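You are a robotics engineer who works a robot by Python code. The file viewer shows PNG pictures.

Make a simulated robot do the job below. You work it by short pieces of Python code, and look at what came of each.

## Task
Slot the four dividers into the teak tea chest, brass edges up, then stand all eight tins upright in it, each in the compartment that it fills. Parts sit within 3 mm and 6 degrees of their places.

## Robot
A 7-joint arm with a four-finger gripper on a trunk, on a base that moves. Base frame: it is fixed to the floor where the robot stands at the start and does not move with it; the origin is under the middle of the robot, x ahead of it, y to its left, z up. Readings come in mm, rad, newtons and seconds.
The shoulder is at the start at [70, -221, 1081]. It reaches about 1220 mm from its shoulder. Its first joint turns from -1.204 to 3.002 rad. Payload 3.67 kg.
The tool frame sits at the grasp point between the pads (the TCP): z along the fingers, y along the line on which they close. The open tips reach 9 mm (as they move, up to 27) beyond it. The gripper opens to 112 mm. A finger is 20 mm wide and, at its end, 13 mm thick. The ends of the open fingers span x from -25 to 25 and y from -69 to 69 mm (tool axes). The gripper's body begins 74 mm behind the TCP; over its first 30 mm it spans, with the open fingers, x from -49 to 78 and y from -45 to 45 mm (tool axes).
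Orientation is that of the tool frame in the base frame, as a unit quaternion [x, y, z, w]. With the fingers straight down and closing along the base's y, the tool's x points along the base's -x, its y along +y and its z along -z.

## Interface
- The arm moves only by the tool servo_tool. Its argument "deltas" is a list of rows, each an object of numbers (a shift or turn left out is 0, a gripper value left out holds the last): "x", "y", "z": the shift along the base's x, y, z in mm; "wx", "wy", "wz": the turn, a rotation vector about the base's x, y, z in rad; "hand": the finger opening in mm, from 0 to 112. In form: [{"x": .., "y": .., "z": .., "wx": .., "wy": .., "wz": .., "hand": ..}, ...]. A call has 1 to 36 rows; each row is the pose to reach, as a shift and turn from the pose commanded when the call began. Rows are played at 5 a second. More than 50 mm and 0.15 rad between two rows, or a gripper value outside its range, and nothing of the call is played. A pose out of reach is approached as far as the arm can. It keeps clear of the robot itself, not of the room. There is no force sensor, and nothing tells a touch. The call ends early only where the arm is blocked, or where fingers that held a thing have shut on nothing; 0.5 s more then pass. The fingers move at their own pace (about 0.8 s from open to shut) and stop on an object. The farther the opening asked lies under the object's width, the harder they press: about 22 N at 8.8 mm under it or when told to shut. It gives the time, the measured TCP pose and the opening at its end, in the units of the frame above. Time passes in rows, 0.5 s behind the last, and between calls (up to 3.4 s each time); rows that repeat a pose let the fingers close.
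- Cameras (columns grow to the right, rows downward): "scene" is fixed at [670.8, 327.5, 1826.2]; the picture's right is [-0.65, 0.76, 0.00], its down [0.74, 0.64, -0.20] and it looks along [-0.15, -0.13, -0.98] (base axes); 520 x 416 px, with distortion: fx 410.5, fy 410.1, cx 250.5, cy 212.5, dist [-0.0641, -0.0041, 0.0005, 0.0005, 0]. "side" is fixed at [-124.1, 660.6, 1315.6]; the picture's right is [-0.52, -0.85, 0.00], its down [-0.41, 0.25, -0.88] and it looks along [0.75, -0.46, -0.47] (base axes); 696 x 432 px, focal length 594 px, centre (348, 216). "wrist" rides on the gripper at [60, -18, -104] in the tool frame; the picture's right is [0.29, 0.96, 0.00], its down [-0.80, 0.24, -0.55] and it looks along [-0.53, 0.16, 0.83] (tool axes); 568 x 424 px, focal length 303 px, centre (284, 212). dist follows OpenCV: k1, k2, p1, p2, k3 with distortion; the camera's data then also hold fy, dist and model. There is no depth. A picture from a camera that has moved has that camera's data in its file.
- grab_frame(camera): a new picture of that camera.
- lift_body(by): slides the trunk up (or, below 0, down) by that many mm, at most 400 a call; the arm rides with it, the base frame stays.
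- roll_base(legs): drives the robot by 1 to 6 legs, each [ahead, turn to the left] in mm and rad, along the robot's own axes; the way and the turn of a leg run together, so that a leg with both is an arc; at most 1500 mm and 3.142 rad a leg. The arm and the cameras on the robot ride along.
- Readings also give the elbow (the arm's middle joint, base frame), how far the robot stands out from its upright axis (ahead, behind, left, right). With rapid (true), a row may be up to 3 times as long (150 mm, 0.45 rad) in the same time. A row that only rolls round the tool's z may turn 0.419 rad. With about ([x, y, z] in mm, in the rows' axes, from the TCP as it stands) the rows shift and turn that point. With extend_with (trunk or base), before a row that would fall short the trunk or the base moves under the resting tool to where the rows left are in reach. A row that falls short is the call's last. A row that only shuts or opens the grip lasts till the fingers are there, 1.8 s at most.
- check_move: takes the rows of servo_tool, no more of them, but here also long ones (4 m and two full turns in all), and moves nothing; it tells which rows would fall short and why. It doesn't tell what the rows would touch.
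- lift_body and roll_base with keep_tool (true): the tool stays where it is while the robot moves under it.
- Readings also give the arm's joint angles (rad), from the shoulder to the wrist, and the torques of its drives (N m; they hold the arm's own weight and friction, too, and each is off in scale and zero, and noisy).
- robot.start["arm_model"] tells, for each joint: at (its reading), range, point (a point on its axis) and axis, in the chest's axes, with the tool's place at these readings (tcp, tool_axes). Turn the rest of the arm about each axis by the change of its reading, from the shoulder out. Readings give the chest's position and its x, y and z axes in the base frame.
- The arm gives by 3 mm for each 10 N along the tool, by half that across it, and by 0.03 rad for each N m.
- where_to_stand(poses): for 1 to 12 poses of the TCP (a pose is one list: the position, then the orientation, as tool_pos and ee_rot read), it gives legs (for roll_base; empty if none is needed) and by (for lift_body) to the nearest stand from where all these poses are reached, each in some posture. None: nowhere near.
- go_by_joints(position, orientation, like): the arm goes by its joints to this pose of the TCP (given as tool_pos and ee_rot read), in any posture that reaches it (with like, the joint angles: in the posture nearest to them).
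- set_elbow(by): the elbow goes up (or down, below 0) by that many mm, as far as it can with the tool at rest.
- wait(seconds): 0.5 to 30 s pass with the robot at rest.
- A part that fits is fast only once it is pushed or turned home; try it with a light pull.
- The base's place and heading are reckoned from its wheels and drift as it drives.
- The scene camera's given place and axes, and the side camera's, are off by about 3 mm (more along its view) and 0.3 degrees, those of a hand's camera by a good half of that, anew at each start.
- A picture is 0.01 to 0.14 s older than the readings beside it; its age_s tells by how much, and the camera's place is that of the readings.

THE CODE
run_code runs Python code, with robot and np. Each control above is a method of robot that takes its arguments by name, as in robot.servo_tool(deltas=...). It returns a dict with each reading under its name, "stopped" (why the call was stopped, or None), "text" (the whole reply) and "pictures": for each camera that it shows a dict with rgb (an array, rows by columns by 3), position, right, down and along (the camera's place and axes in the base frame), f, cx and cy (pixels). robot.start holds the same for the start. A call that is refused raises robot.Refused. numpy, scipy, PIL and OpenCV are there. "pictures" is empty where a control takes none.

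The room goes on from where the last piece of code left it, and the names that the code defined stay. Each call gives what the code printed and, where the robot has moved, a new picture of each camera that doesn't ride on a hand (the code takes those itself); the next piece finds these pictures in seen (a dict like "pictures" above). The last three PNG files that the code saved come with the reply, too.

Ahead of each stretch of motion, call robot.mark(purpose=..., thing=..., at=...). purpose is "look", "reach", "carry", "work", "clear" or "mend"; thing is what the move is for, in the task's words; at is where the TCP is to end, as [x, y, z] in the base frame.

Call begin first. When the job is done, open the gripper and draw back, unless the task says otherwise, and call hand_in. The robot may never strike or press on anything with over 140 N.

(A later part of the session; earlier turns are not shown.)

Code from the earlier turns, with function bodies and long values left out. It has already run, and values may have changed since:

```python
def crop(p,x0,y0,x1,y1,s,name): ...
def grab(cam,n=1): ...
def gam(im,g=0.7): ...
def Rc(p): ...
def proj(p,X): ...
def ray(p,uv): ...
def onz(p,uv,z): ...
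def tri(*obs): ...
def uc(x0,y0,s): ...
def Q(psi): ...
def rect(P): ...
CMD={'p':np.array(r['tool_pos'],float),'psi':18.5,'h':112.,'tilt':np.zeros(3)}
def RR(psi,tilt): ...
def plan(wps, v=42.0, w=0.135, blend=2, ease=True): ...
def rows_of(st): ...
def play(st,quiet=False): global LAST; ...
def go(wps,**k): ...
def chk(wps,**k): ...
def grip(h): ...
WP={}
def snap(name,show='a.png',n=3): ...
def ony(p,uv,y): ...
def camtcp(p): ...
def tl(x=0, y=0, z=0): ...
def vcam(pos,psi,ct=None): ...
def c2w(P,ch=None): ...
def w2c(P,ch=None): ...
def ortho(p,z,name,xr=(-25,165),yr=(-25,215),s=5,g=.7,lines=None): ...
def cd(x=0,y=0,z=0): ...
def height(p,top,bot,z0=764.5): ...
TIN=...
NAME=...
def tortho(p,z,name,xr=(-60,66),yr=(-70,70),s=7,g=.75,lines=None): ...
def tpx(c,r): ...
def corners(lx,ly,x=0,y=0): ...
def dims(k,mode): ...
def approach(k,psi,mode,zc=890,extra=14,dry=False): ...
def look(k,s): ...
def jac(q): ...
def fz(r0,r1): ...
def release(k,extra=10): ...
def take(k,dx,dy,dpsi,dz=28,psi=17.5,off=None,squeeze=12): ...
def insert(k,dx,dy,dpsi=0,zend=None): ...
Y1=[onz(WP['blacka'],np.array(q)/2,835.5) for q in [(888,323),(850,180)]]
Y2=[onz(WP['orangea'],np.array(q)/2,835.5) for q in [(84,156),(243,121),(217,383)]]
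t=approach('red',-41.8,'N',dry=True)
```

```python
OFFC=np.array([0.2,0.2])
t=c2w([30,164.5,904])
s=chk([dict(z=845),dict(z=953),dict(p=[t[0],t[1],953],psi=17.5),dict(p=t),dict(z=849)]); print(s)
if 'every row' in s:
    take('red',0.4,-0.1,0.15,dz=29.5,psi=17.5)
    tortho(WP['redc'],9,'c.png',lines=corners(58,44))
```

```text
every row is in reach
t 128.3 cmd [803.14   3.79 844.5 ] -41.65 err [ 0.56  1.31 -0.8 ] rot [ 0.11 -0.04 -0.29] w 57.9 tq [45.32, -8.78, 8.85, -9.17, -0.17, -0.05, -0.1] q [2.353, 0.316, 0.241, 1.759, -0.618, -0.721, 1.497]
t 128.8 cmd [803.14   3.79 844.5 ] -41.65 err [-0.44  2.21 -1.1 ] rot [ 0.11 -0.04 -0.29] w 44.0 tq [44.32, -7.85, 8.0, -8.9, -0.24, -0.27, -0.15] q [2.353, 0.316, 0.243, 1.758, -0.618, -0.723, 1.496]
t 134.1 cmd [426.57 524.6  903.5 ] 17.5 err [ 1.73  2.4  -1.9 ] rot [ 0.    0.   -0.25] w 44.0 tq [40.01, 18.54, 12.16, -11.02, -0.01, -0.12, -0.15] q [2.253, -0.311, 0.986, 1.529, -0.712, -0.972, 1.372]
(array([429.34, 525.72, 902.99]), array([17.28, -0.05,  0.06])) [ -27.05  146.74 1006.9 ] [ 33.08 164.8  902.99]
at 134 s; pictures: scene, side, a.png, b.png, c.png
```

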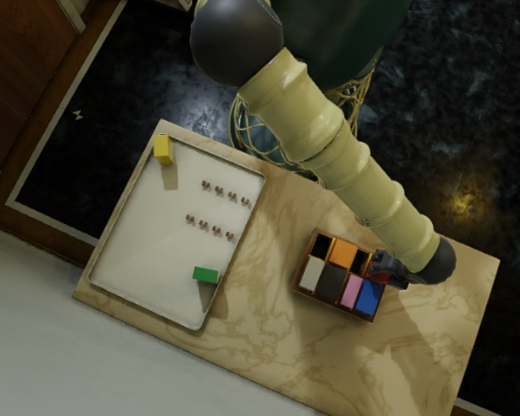

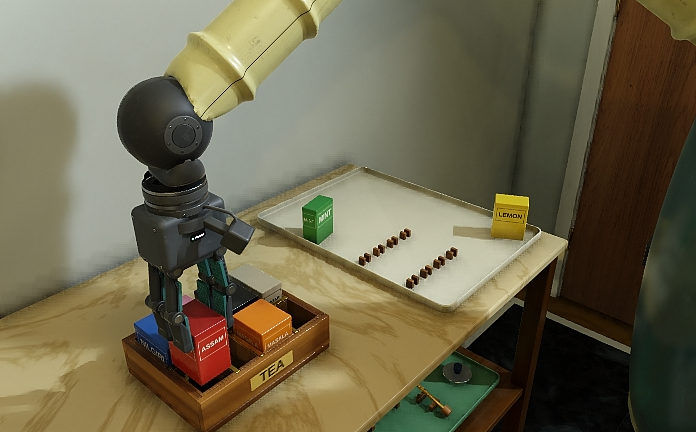

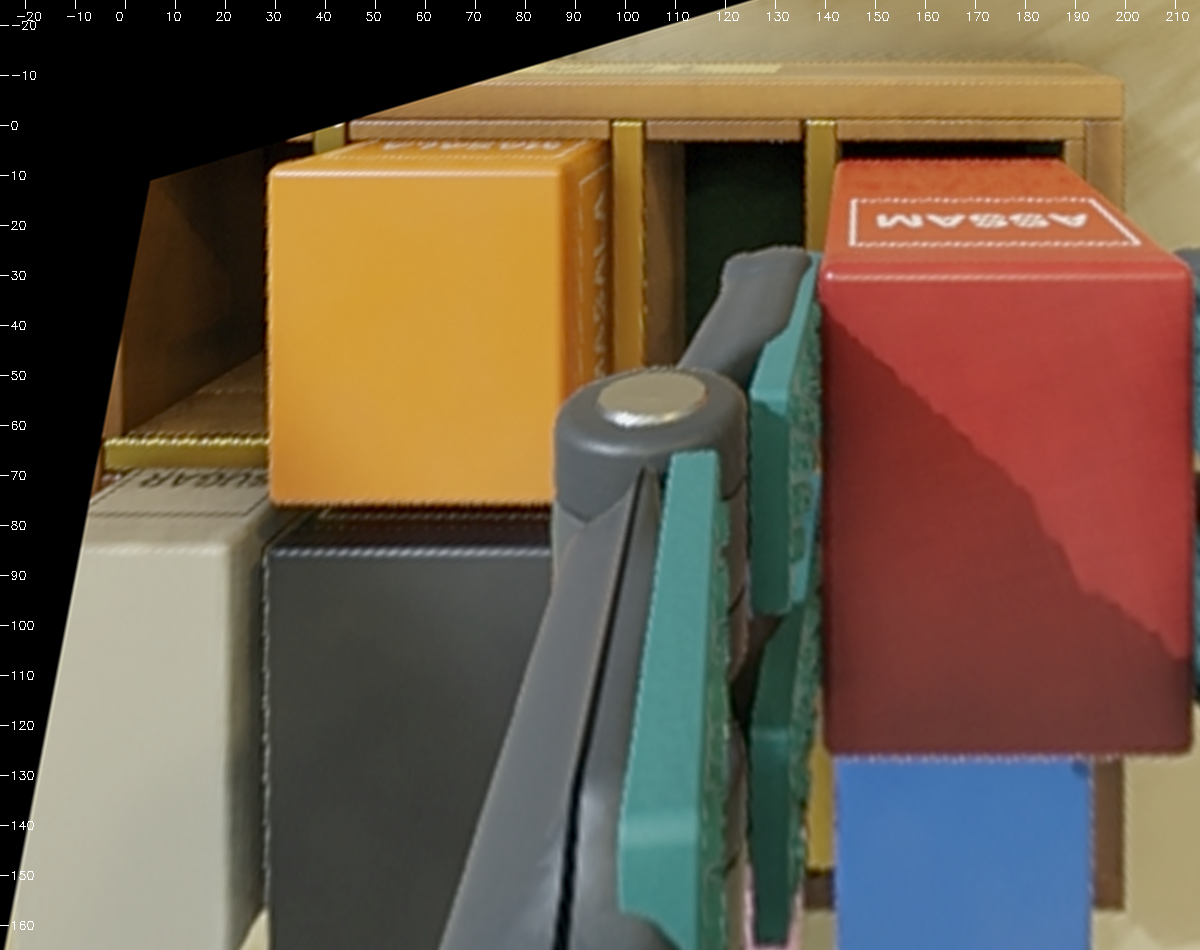

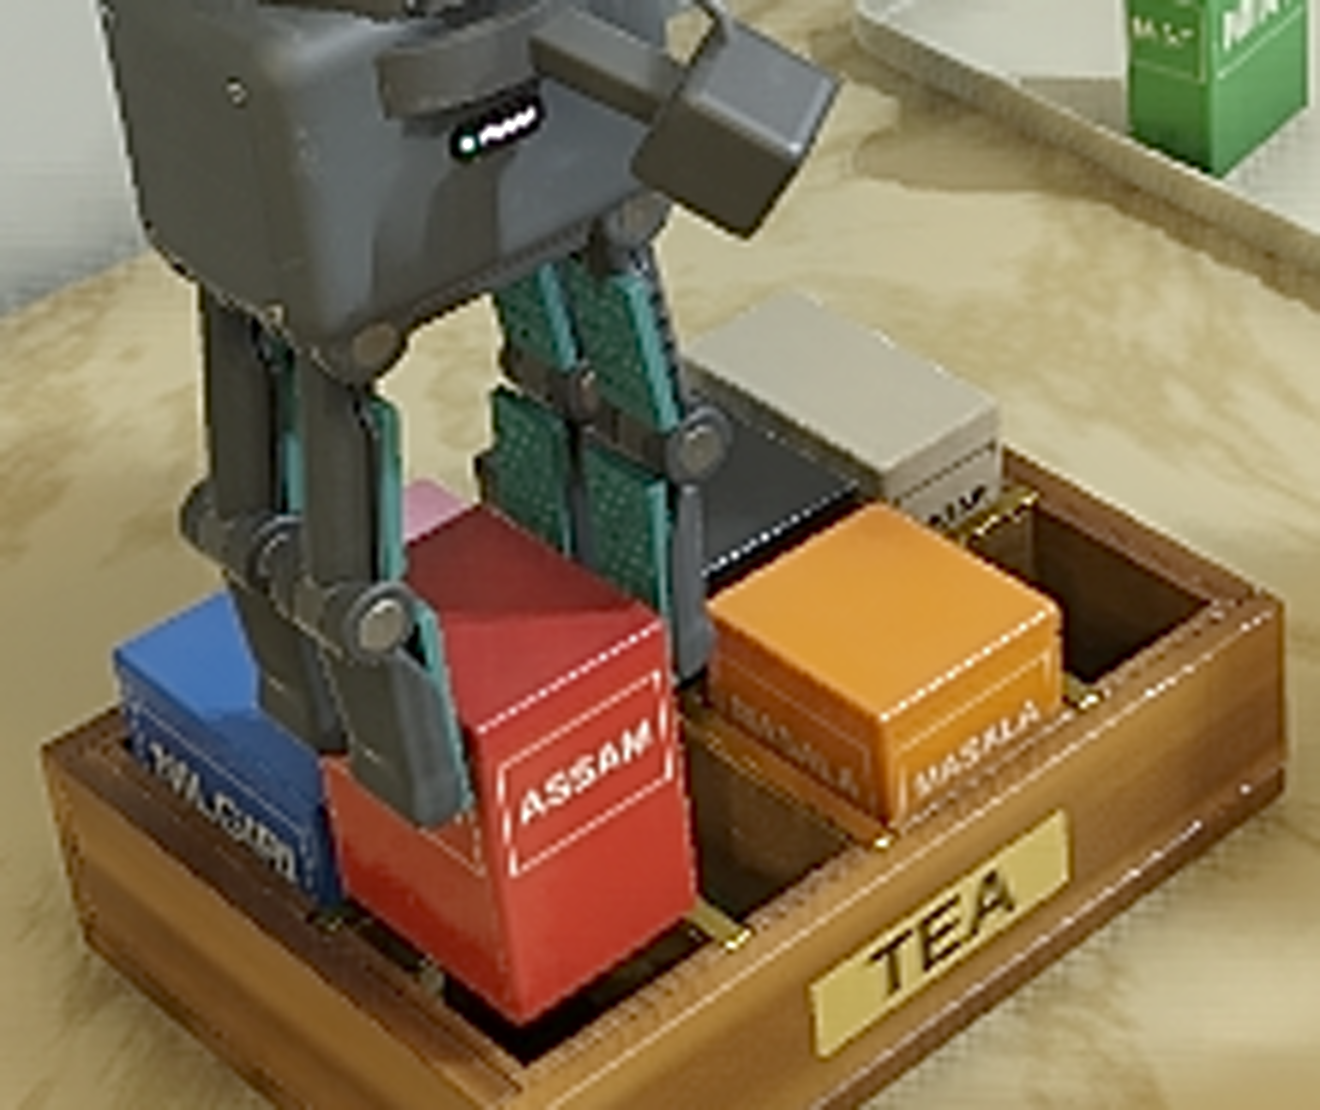

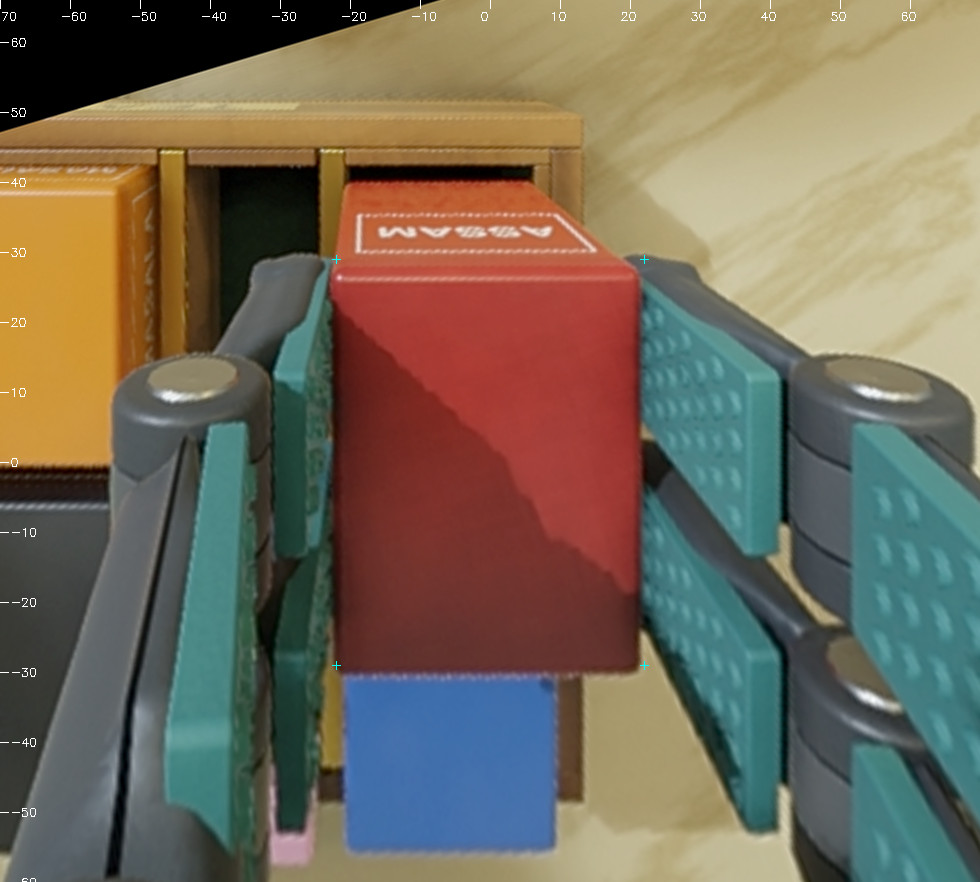

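```python
insert('red',-1.4,0.7,0)
print(rect([Y2[0],Y2[1],Y1[0],(Y2[2]+Y1[1])/2]))
print(rect([onz(WP['bluea'],np.array(q)/2,835.5) for q in [(607,520),(697,502),(722,623),(642,635)]]))
```

```text
t 135.4 cmd [425.03 524.85 889.5 ] 17.5 err [ 1.97  3.15 -1.9 ] rot [-0.11 -0.02 -0.25] w 44.0 tq [40.06, 17.9, 11.49, -10.85, -0.05, -0.04, -0.07] q [2.244, -0.326, 0.97, 1.531, -0.714, -0.951, 1.377]
Fz 1.0
t 136.8 cmd [425.03 524.85 848.8 ] 17.5 err [1.17 3.25 1.4 ] rot [ 0.    0.   -0.25] w 44.0 tq [38.17, 15.21, 11.07, -8.06, -0.14, -0.07, -0.09] q [2.166, -0.321, 0.976, 1.534, -0.813, -0.939, 1.436]
Fz 6.3 cmd in chest [-1.2  0.9]
(array([425.64, 525.77, 849.74]), array([17.22,  0.08,  0.01])) [-30.33 147.97 953.8 ] [ 29.56 165.95 849.74]
(array([536.79, -89.22]), np.float64(37.4), np.float64(136.0), np.float64(58.0), np.float64(44.4))
(array([707.25, 214.15]), np.float64(28.5), np.float64(-152.0), np.float64(58.2), np.float64(118.7))
at 137 s; pictures: scene, side, b.png, a.png
```

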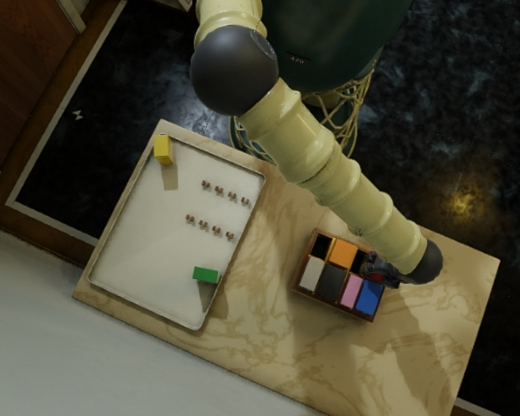

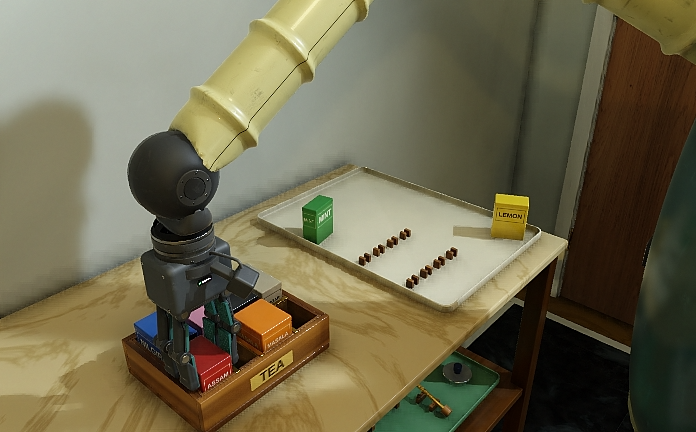

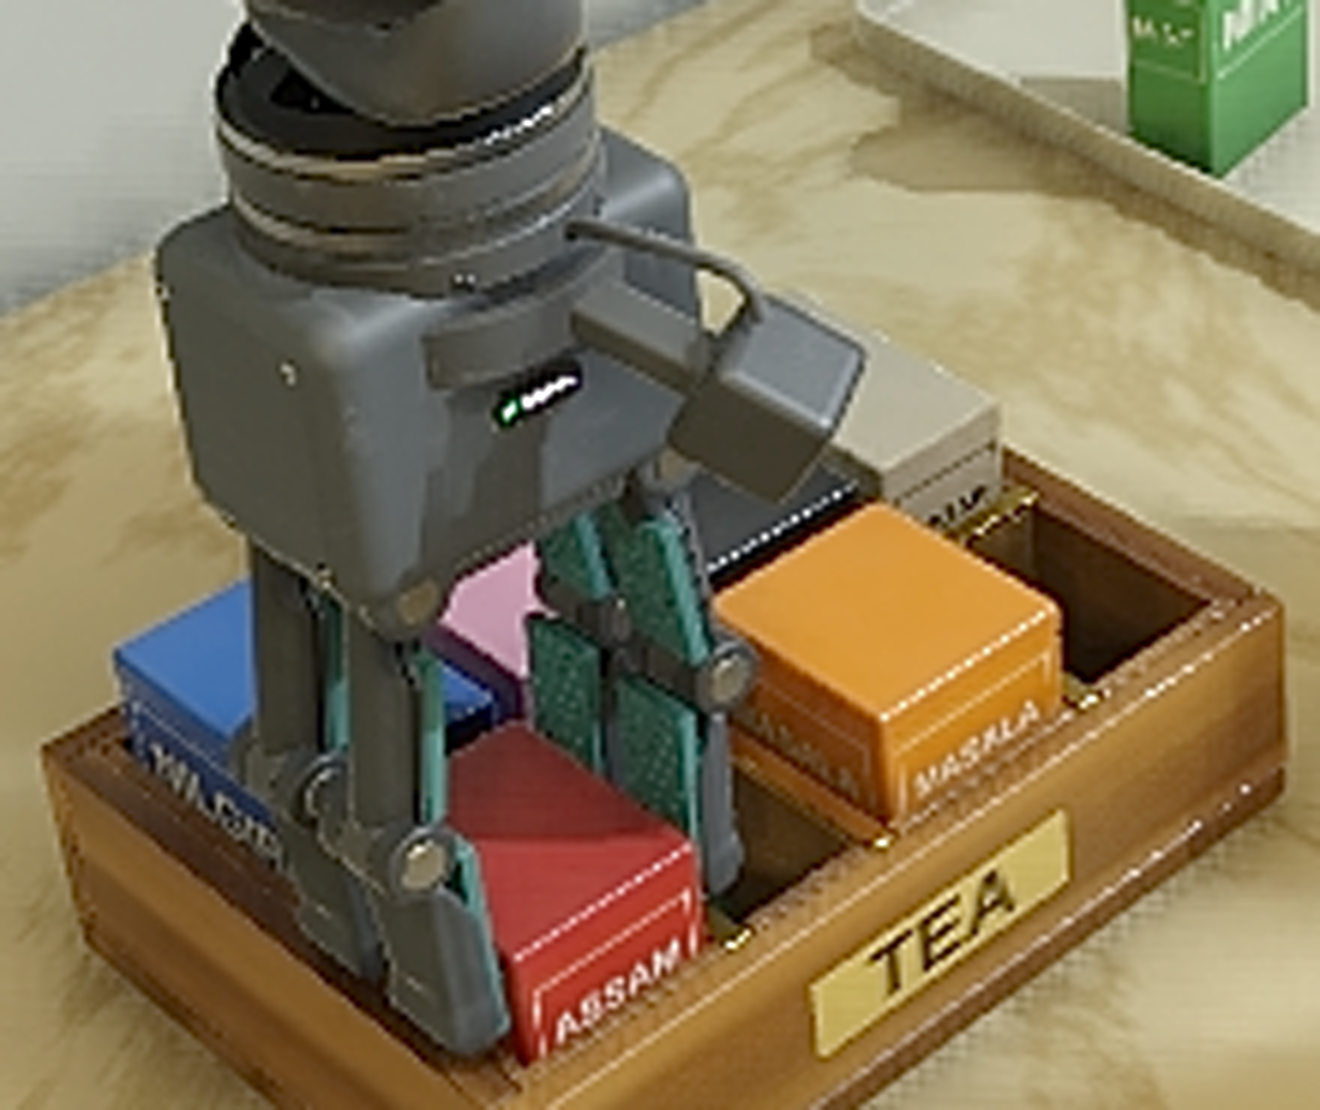

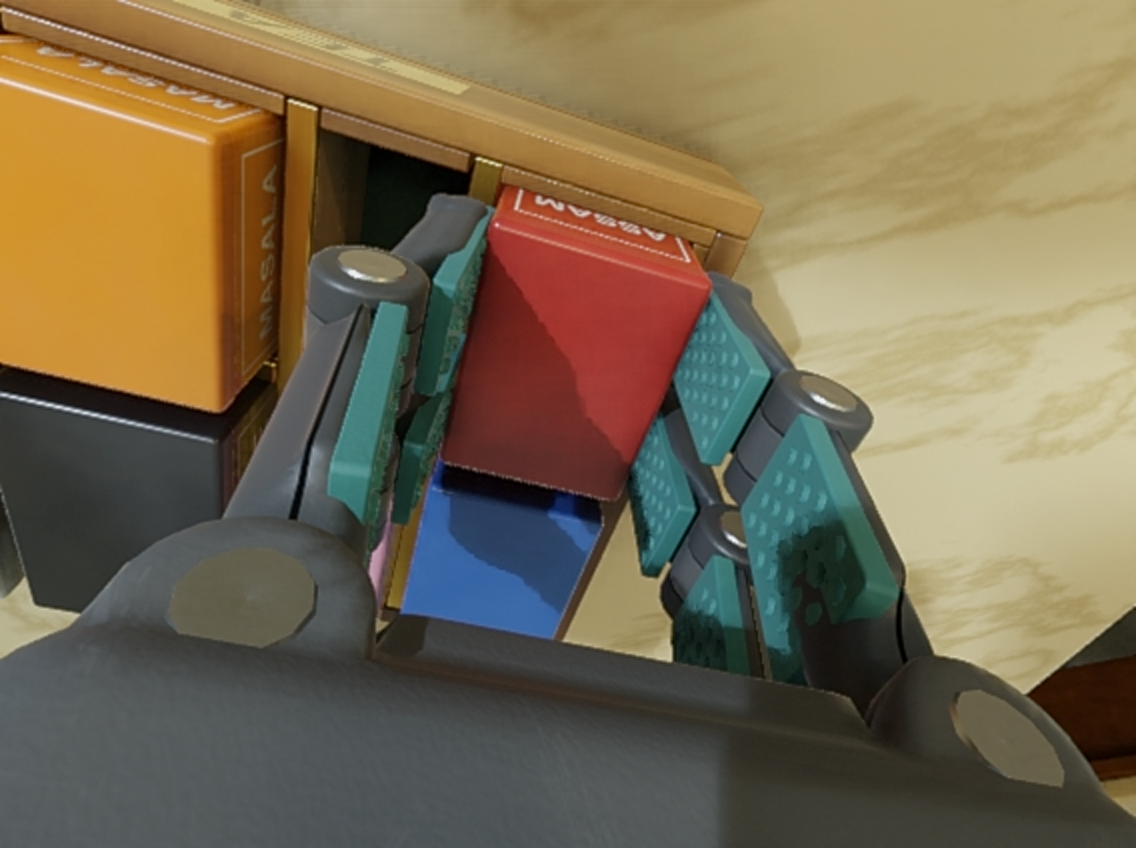

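```python
release('red')
TIN['yellow']['c']=(536.8,-89.8); TIN['green']['c']=(707.3,213.3)
t=approach('yellow',44.9,'N',dry=True); print(t)
if 'every row' in t: approach('yellow',44.9,'N',extra=13,zc=895)
```

```text
t 137.4 cmd [425.03 524.85 848.8 ] 17.5 err [ 0.77  1.95 -1.1 ] rot [ 0.    0.   -0.25] w 53.8 tq [39.61, 16.4, 12.73, -9.24, -0.02, -0.18, -0.15] q [2.166, -0.323, 0.974, 1.536, -0.815, -0.935, 1.436]
every row is in reach
t 141.8 cmd [535.8 -90.8 874. ] 44.9 err [ 0.2  0.8 -0.9] rot [ 0.06  0.15 -0.49] w 50.0 tq [27.14, -20.42, 12.99, -2.83, -0.19, -0.09, -0.09] q [2.592, 0.846, 0.408, 2.445, -1.333, -0.953, 0.691]
(array([536.18, -91.14, 873.55]), array([44.33,  0.15,  0.03]))
at 142 s; pictures: scene, side, a.png, b.png
```

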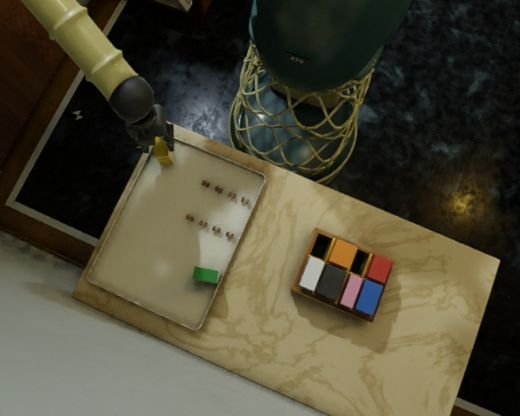

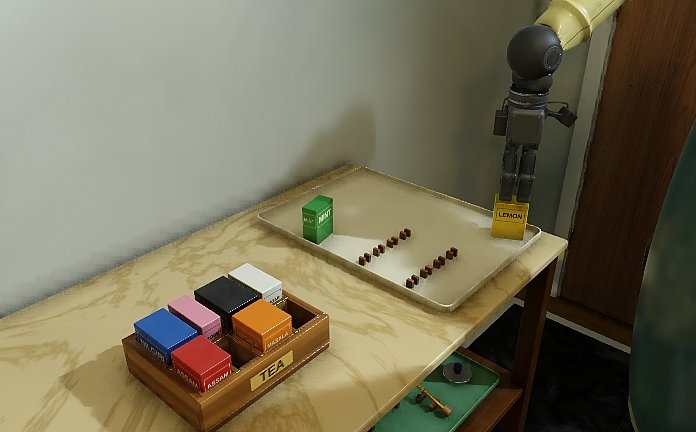

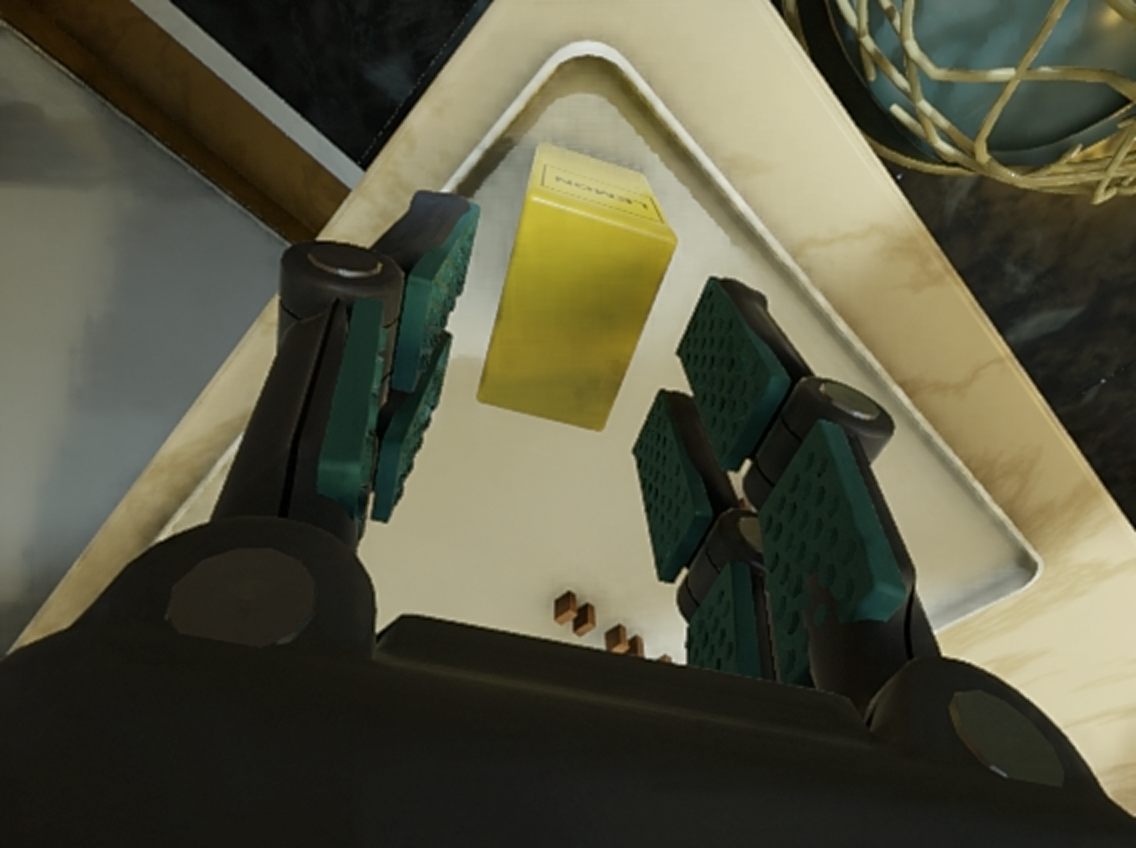

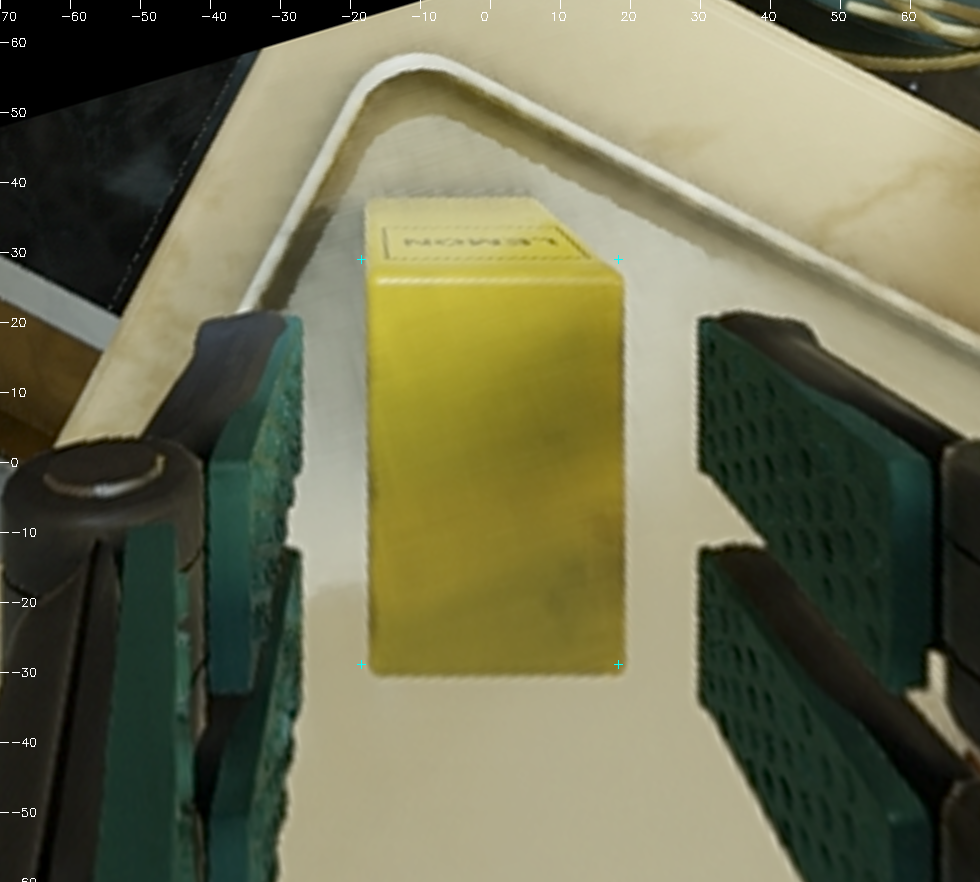

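```python
OFFC=np.array([0.0,0.0])
take('yellow',-1.3,1.3,0.35,dz=19.5,psi=17.5)
tortho(WP['yellowc'],18,'c.png',lines=corners(58,36.8))
```

```text
t 142.9 cmd [535.8  -88.96 854.5 ] 45.25 err [-0.1   1.66 -0.8 ] rot [ 0.17  0.19 -0.33] w 50.0 tq [27.21, -19.67, 12.71, -2.53, -0.19, -0.06, -0.06] q [2.548, 0.826, 0.398, 2.443, -1.379, -0.915, 0.714]
t 143.4 cmd [535.8  -88.96 854.5 ] 45.25 err [ 0.2   1.46 -1.1 ] rot [ 0.17  0.19 -0.33] w 37.1 tq [27.27, -20.09, 12.48, -2.43, -0.28, -0.02, -0.07] q [2.55, 0.826, 0.396, 2.443, -1.381, -0.913, 0.714]
t 147.9 cmd [469.59 385.81 913.5 ] 17.5 err [ 0.31  2.89 -0.3 ] rot [-0.24  0.08 -0.25] w 37.1 tq [38.28, 12.75, 11.12, -9.54, -0.2, -0.04, -0.08] q [2.356, -0.096, 0.906, 1.831, -0.747, -0.859, 1.337]
(array([470.87, 386.89, 913.59]), array([17.39,  0.  , -0.18])) [ -28.43    2.11 1017.7 ] [ 31.44  19.9  913.59]
at 148 s; pictures: scene, side, a.png, b.png, c.png
```

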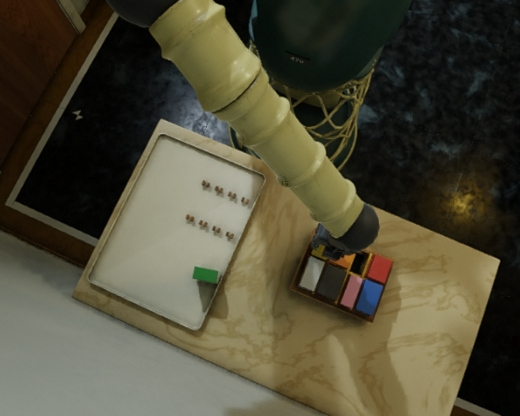

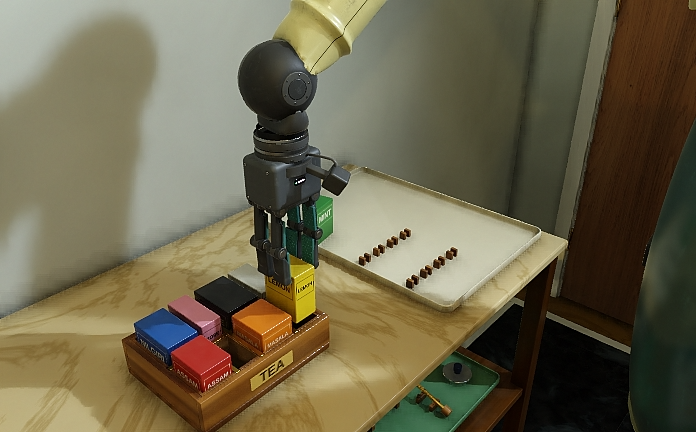

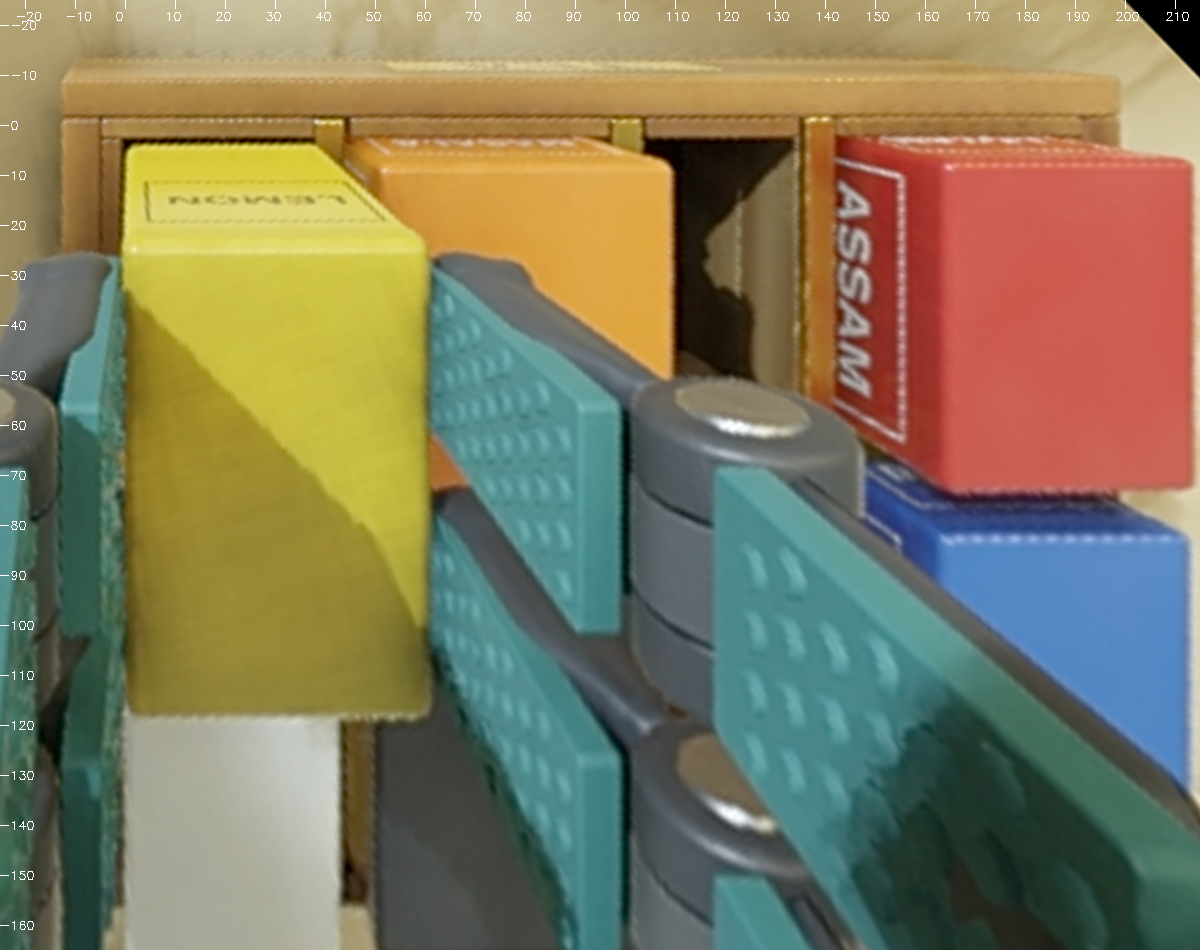

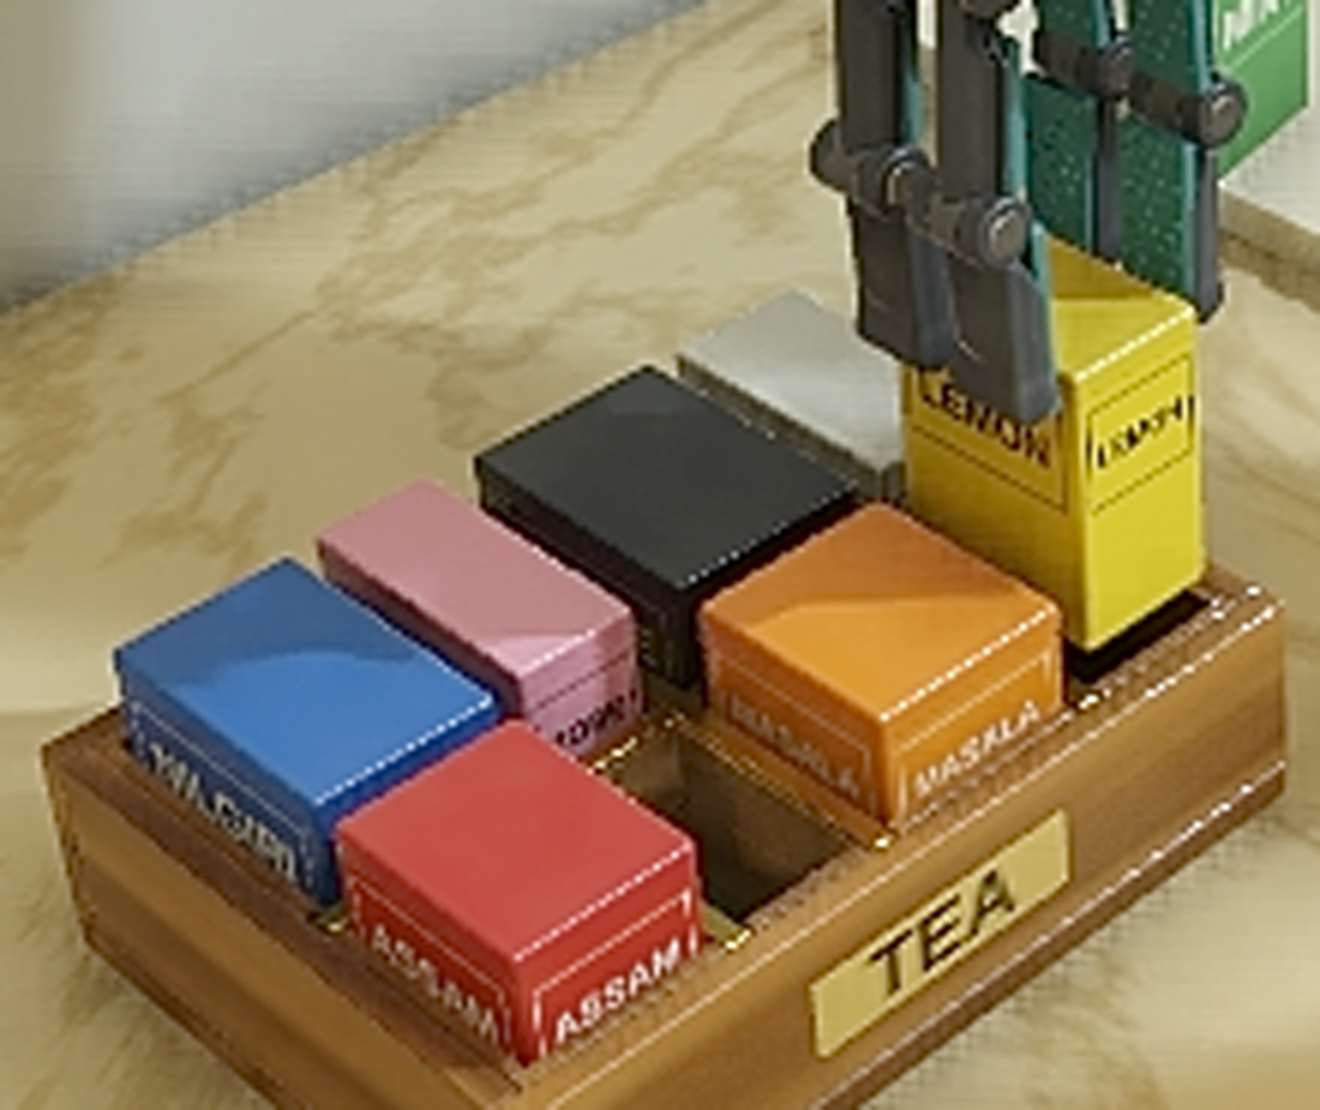

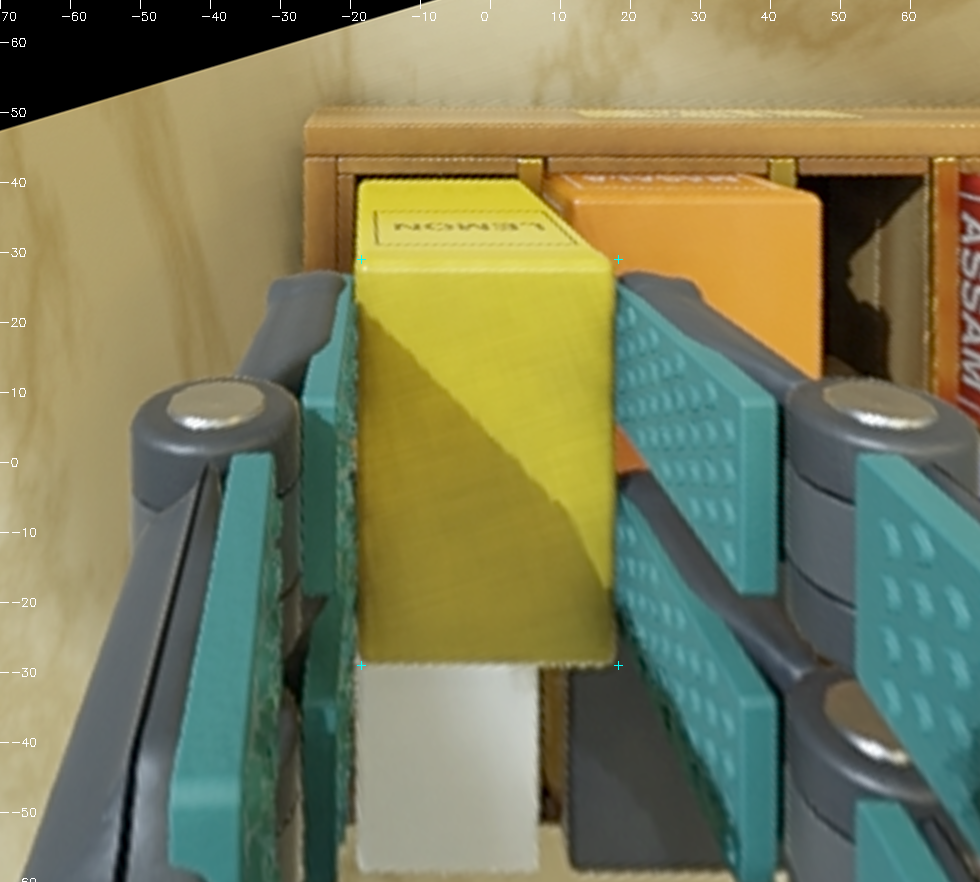

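```python
insert('yellow',1.4,-0.1,-0.25,zend=TIN['yellow']['zg']+14.2)
```

```text
t 149.2 cmd [470.96 386.13 899.5 ] 17.25 err [ 0.94  3.17 -1.4 ] rot [-0.24  0.08 -0.  ] w 37.1 tq [38.79, 13.52, 11.29, -9.41, -0.08, -0.18, -0.07] q [2.342, -0.11, 0.888, 1.829, -0.752, -0.836, 1.337]
Fz -0.7
t 150.3 cmd [470.96 386.13 868.7 ] 17.25 err [1.64 0.87 1.2 ] rot [ 0.1   0.13 -0.  ] w 37.1 tq [37.62, 12.3, 9.39, -8.15, -0.42, -0.06, -0.12] q [2.313, -0.131, 0.86, 1.834, -0.78, -0.791, 1.356]
Fz 3.9 cmd in chest [ 1.4 -0.1]
(array([473.12, 388.3 , 868.97]), array([17.35,  0.05,  0.01])) [-25.9    2.47 973.  ] [ 34.01  20.58 868.97]
at 150 s; pictures: scene, side, b.png, a.png
```

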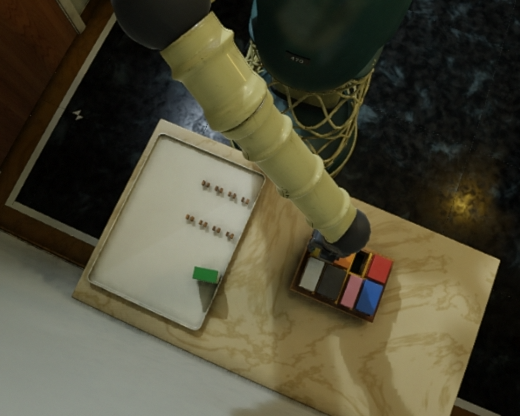

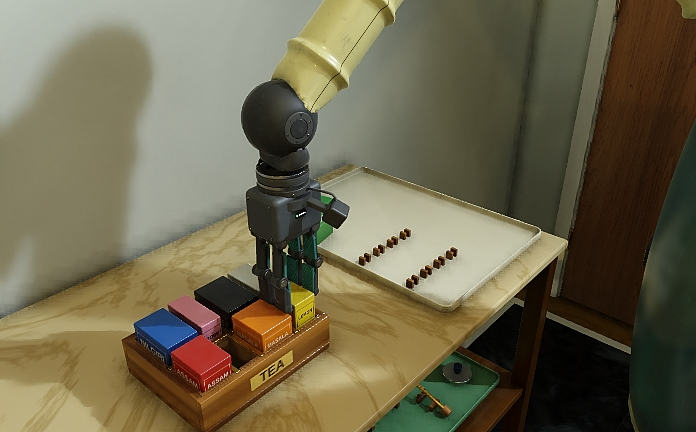

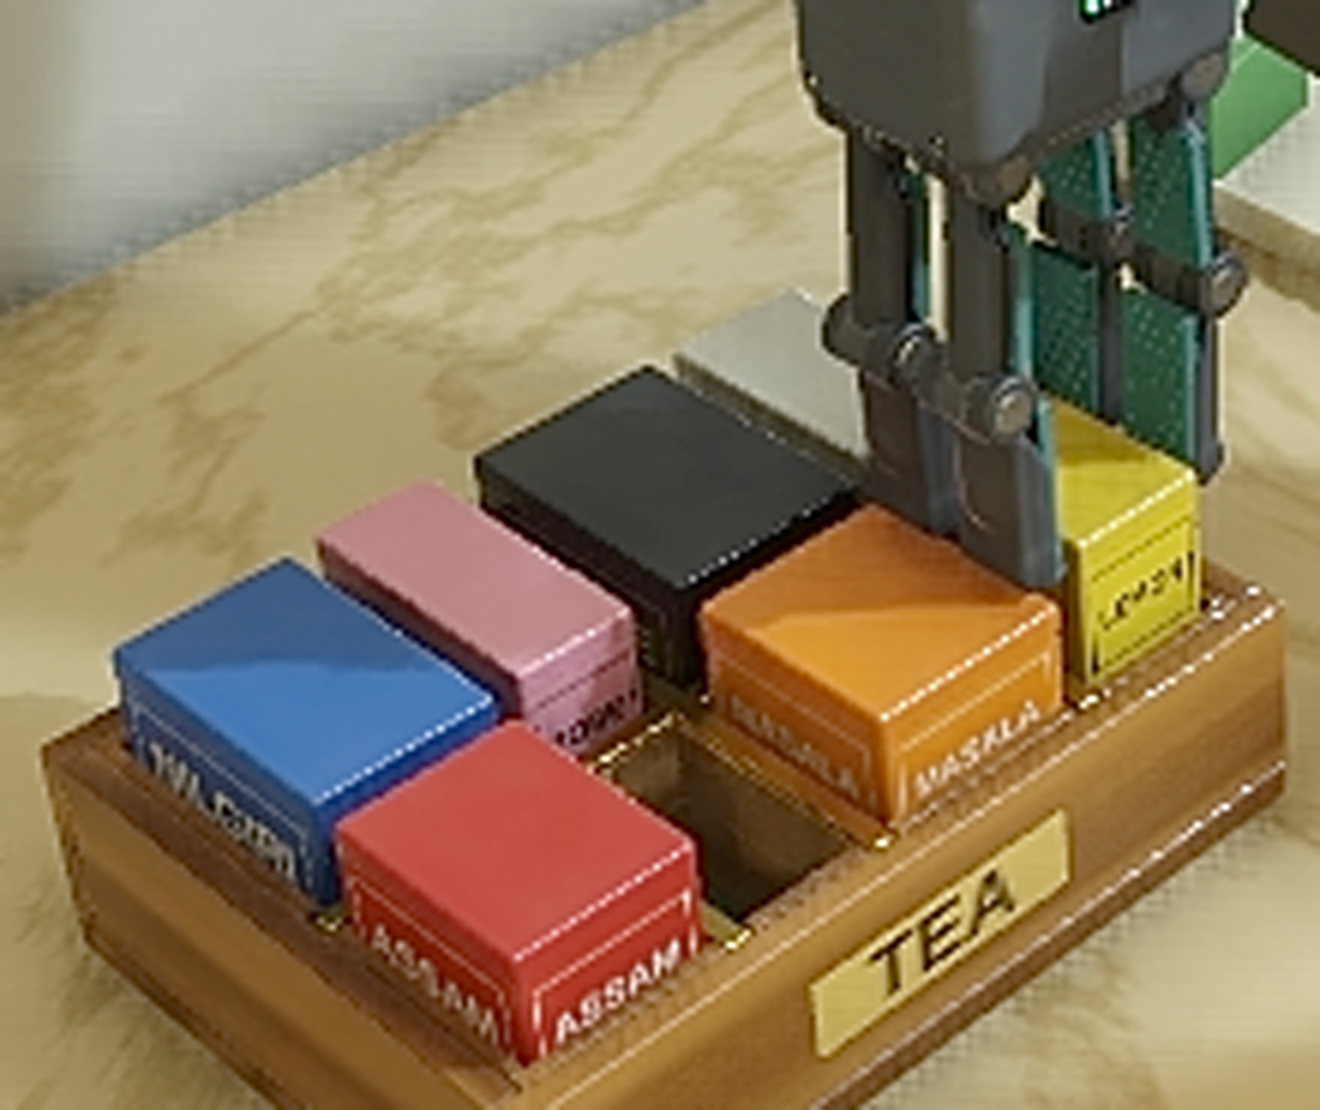

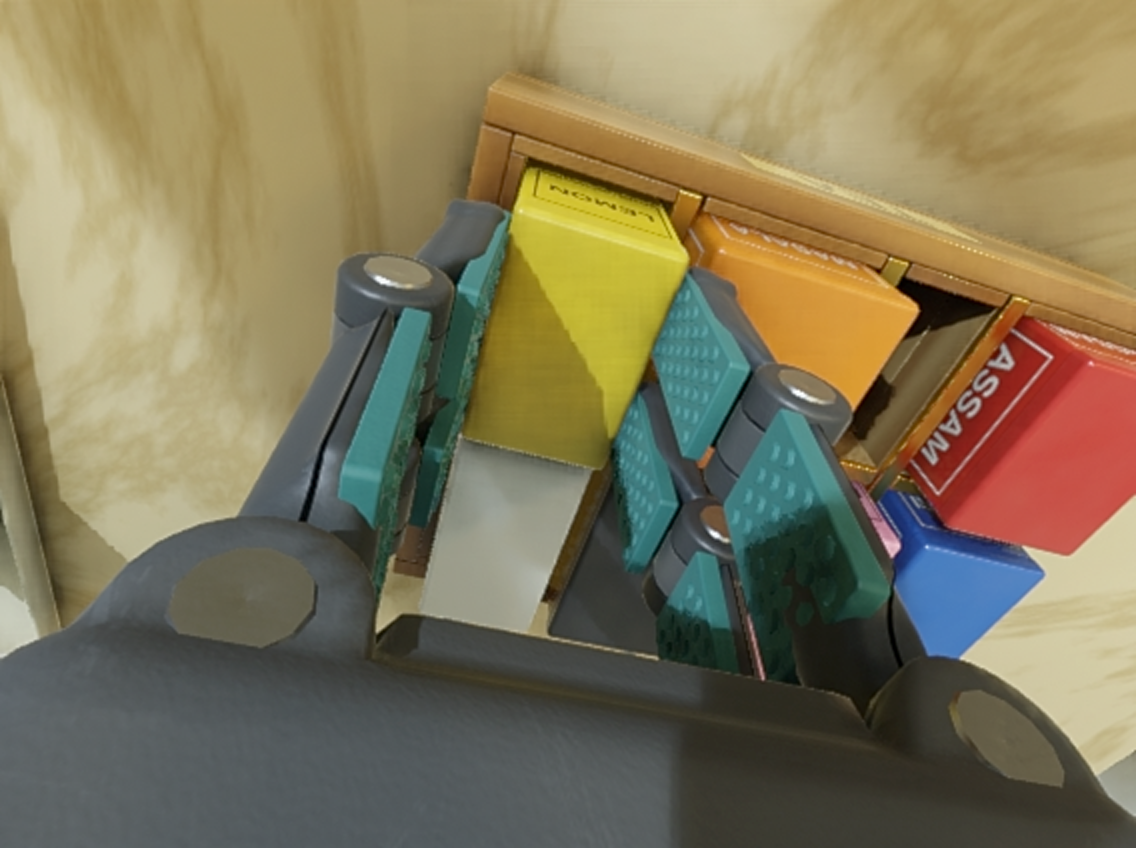

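```python
def ease(k,up=0):
    w=TIN[k]['wg']; robot.mark(purpose='clear',thing=NAME[k],at=[CMD['p'][0],CMD['p'][1],895])
    P=CMD['p']+[0,0,up]
    return play([np.r_[P,CMD['psi'],h,CMD['tilt']] for h in (w-5.5,w-2.2,w+1.0,w+7)])
ease('yellow',1.3)
snap('yellowf','c.png')
t=approach('green',-61.2,'N',dry=True); print(t)
if 'every row' in t: approach('green',-61.2,'N',extra=13,zc=895)
```

```text
t 151.4 cmd [470.96 386.13 870.  ] 17.25 err [ 1.54  1.27 -0.5 ] rot [ 0.11  0.02 -0.11] w 43.7 tq [39.15, 12.8, 10.93, -8.65, -0.09, -0.24, -0.16] q [2.316, -0.133, 0.86, 1.836, -0.778, -0.785, 1.36]
every row is in reach
t 154.8 cmd [706.3 212.3 874. ] -61.2 err [ 0.2  1.7 -1.3] rot [-0.1   0.06 -0.24] w 43.7 tq [45.11, 3.7, 6.71, -10.16, -0.19, -0.02, -0.03] q [2.374, 0.017, 0.419, 1.747, -0.457, -0.731, 2.044]
(array([706.68, 212.86, 872.8 ]), array([-61.32,   0.11,  -0.24]))
at 155 s; pictures: scene, side, c.png, a.png, b.png
```

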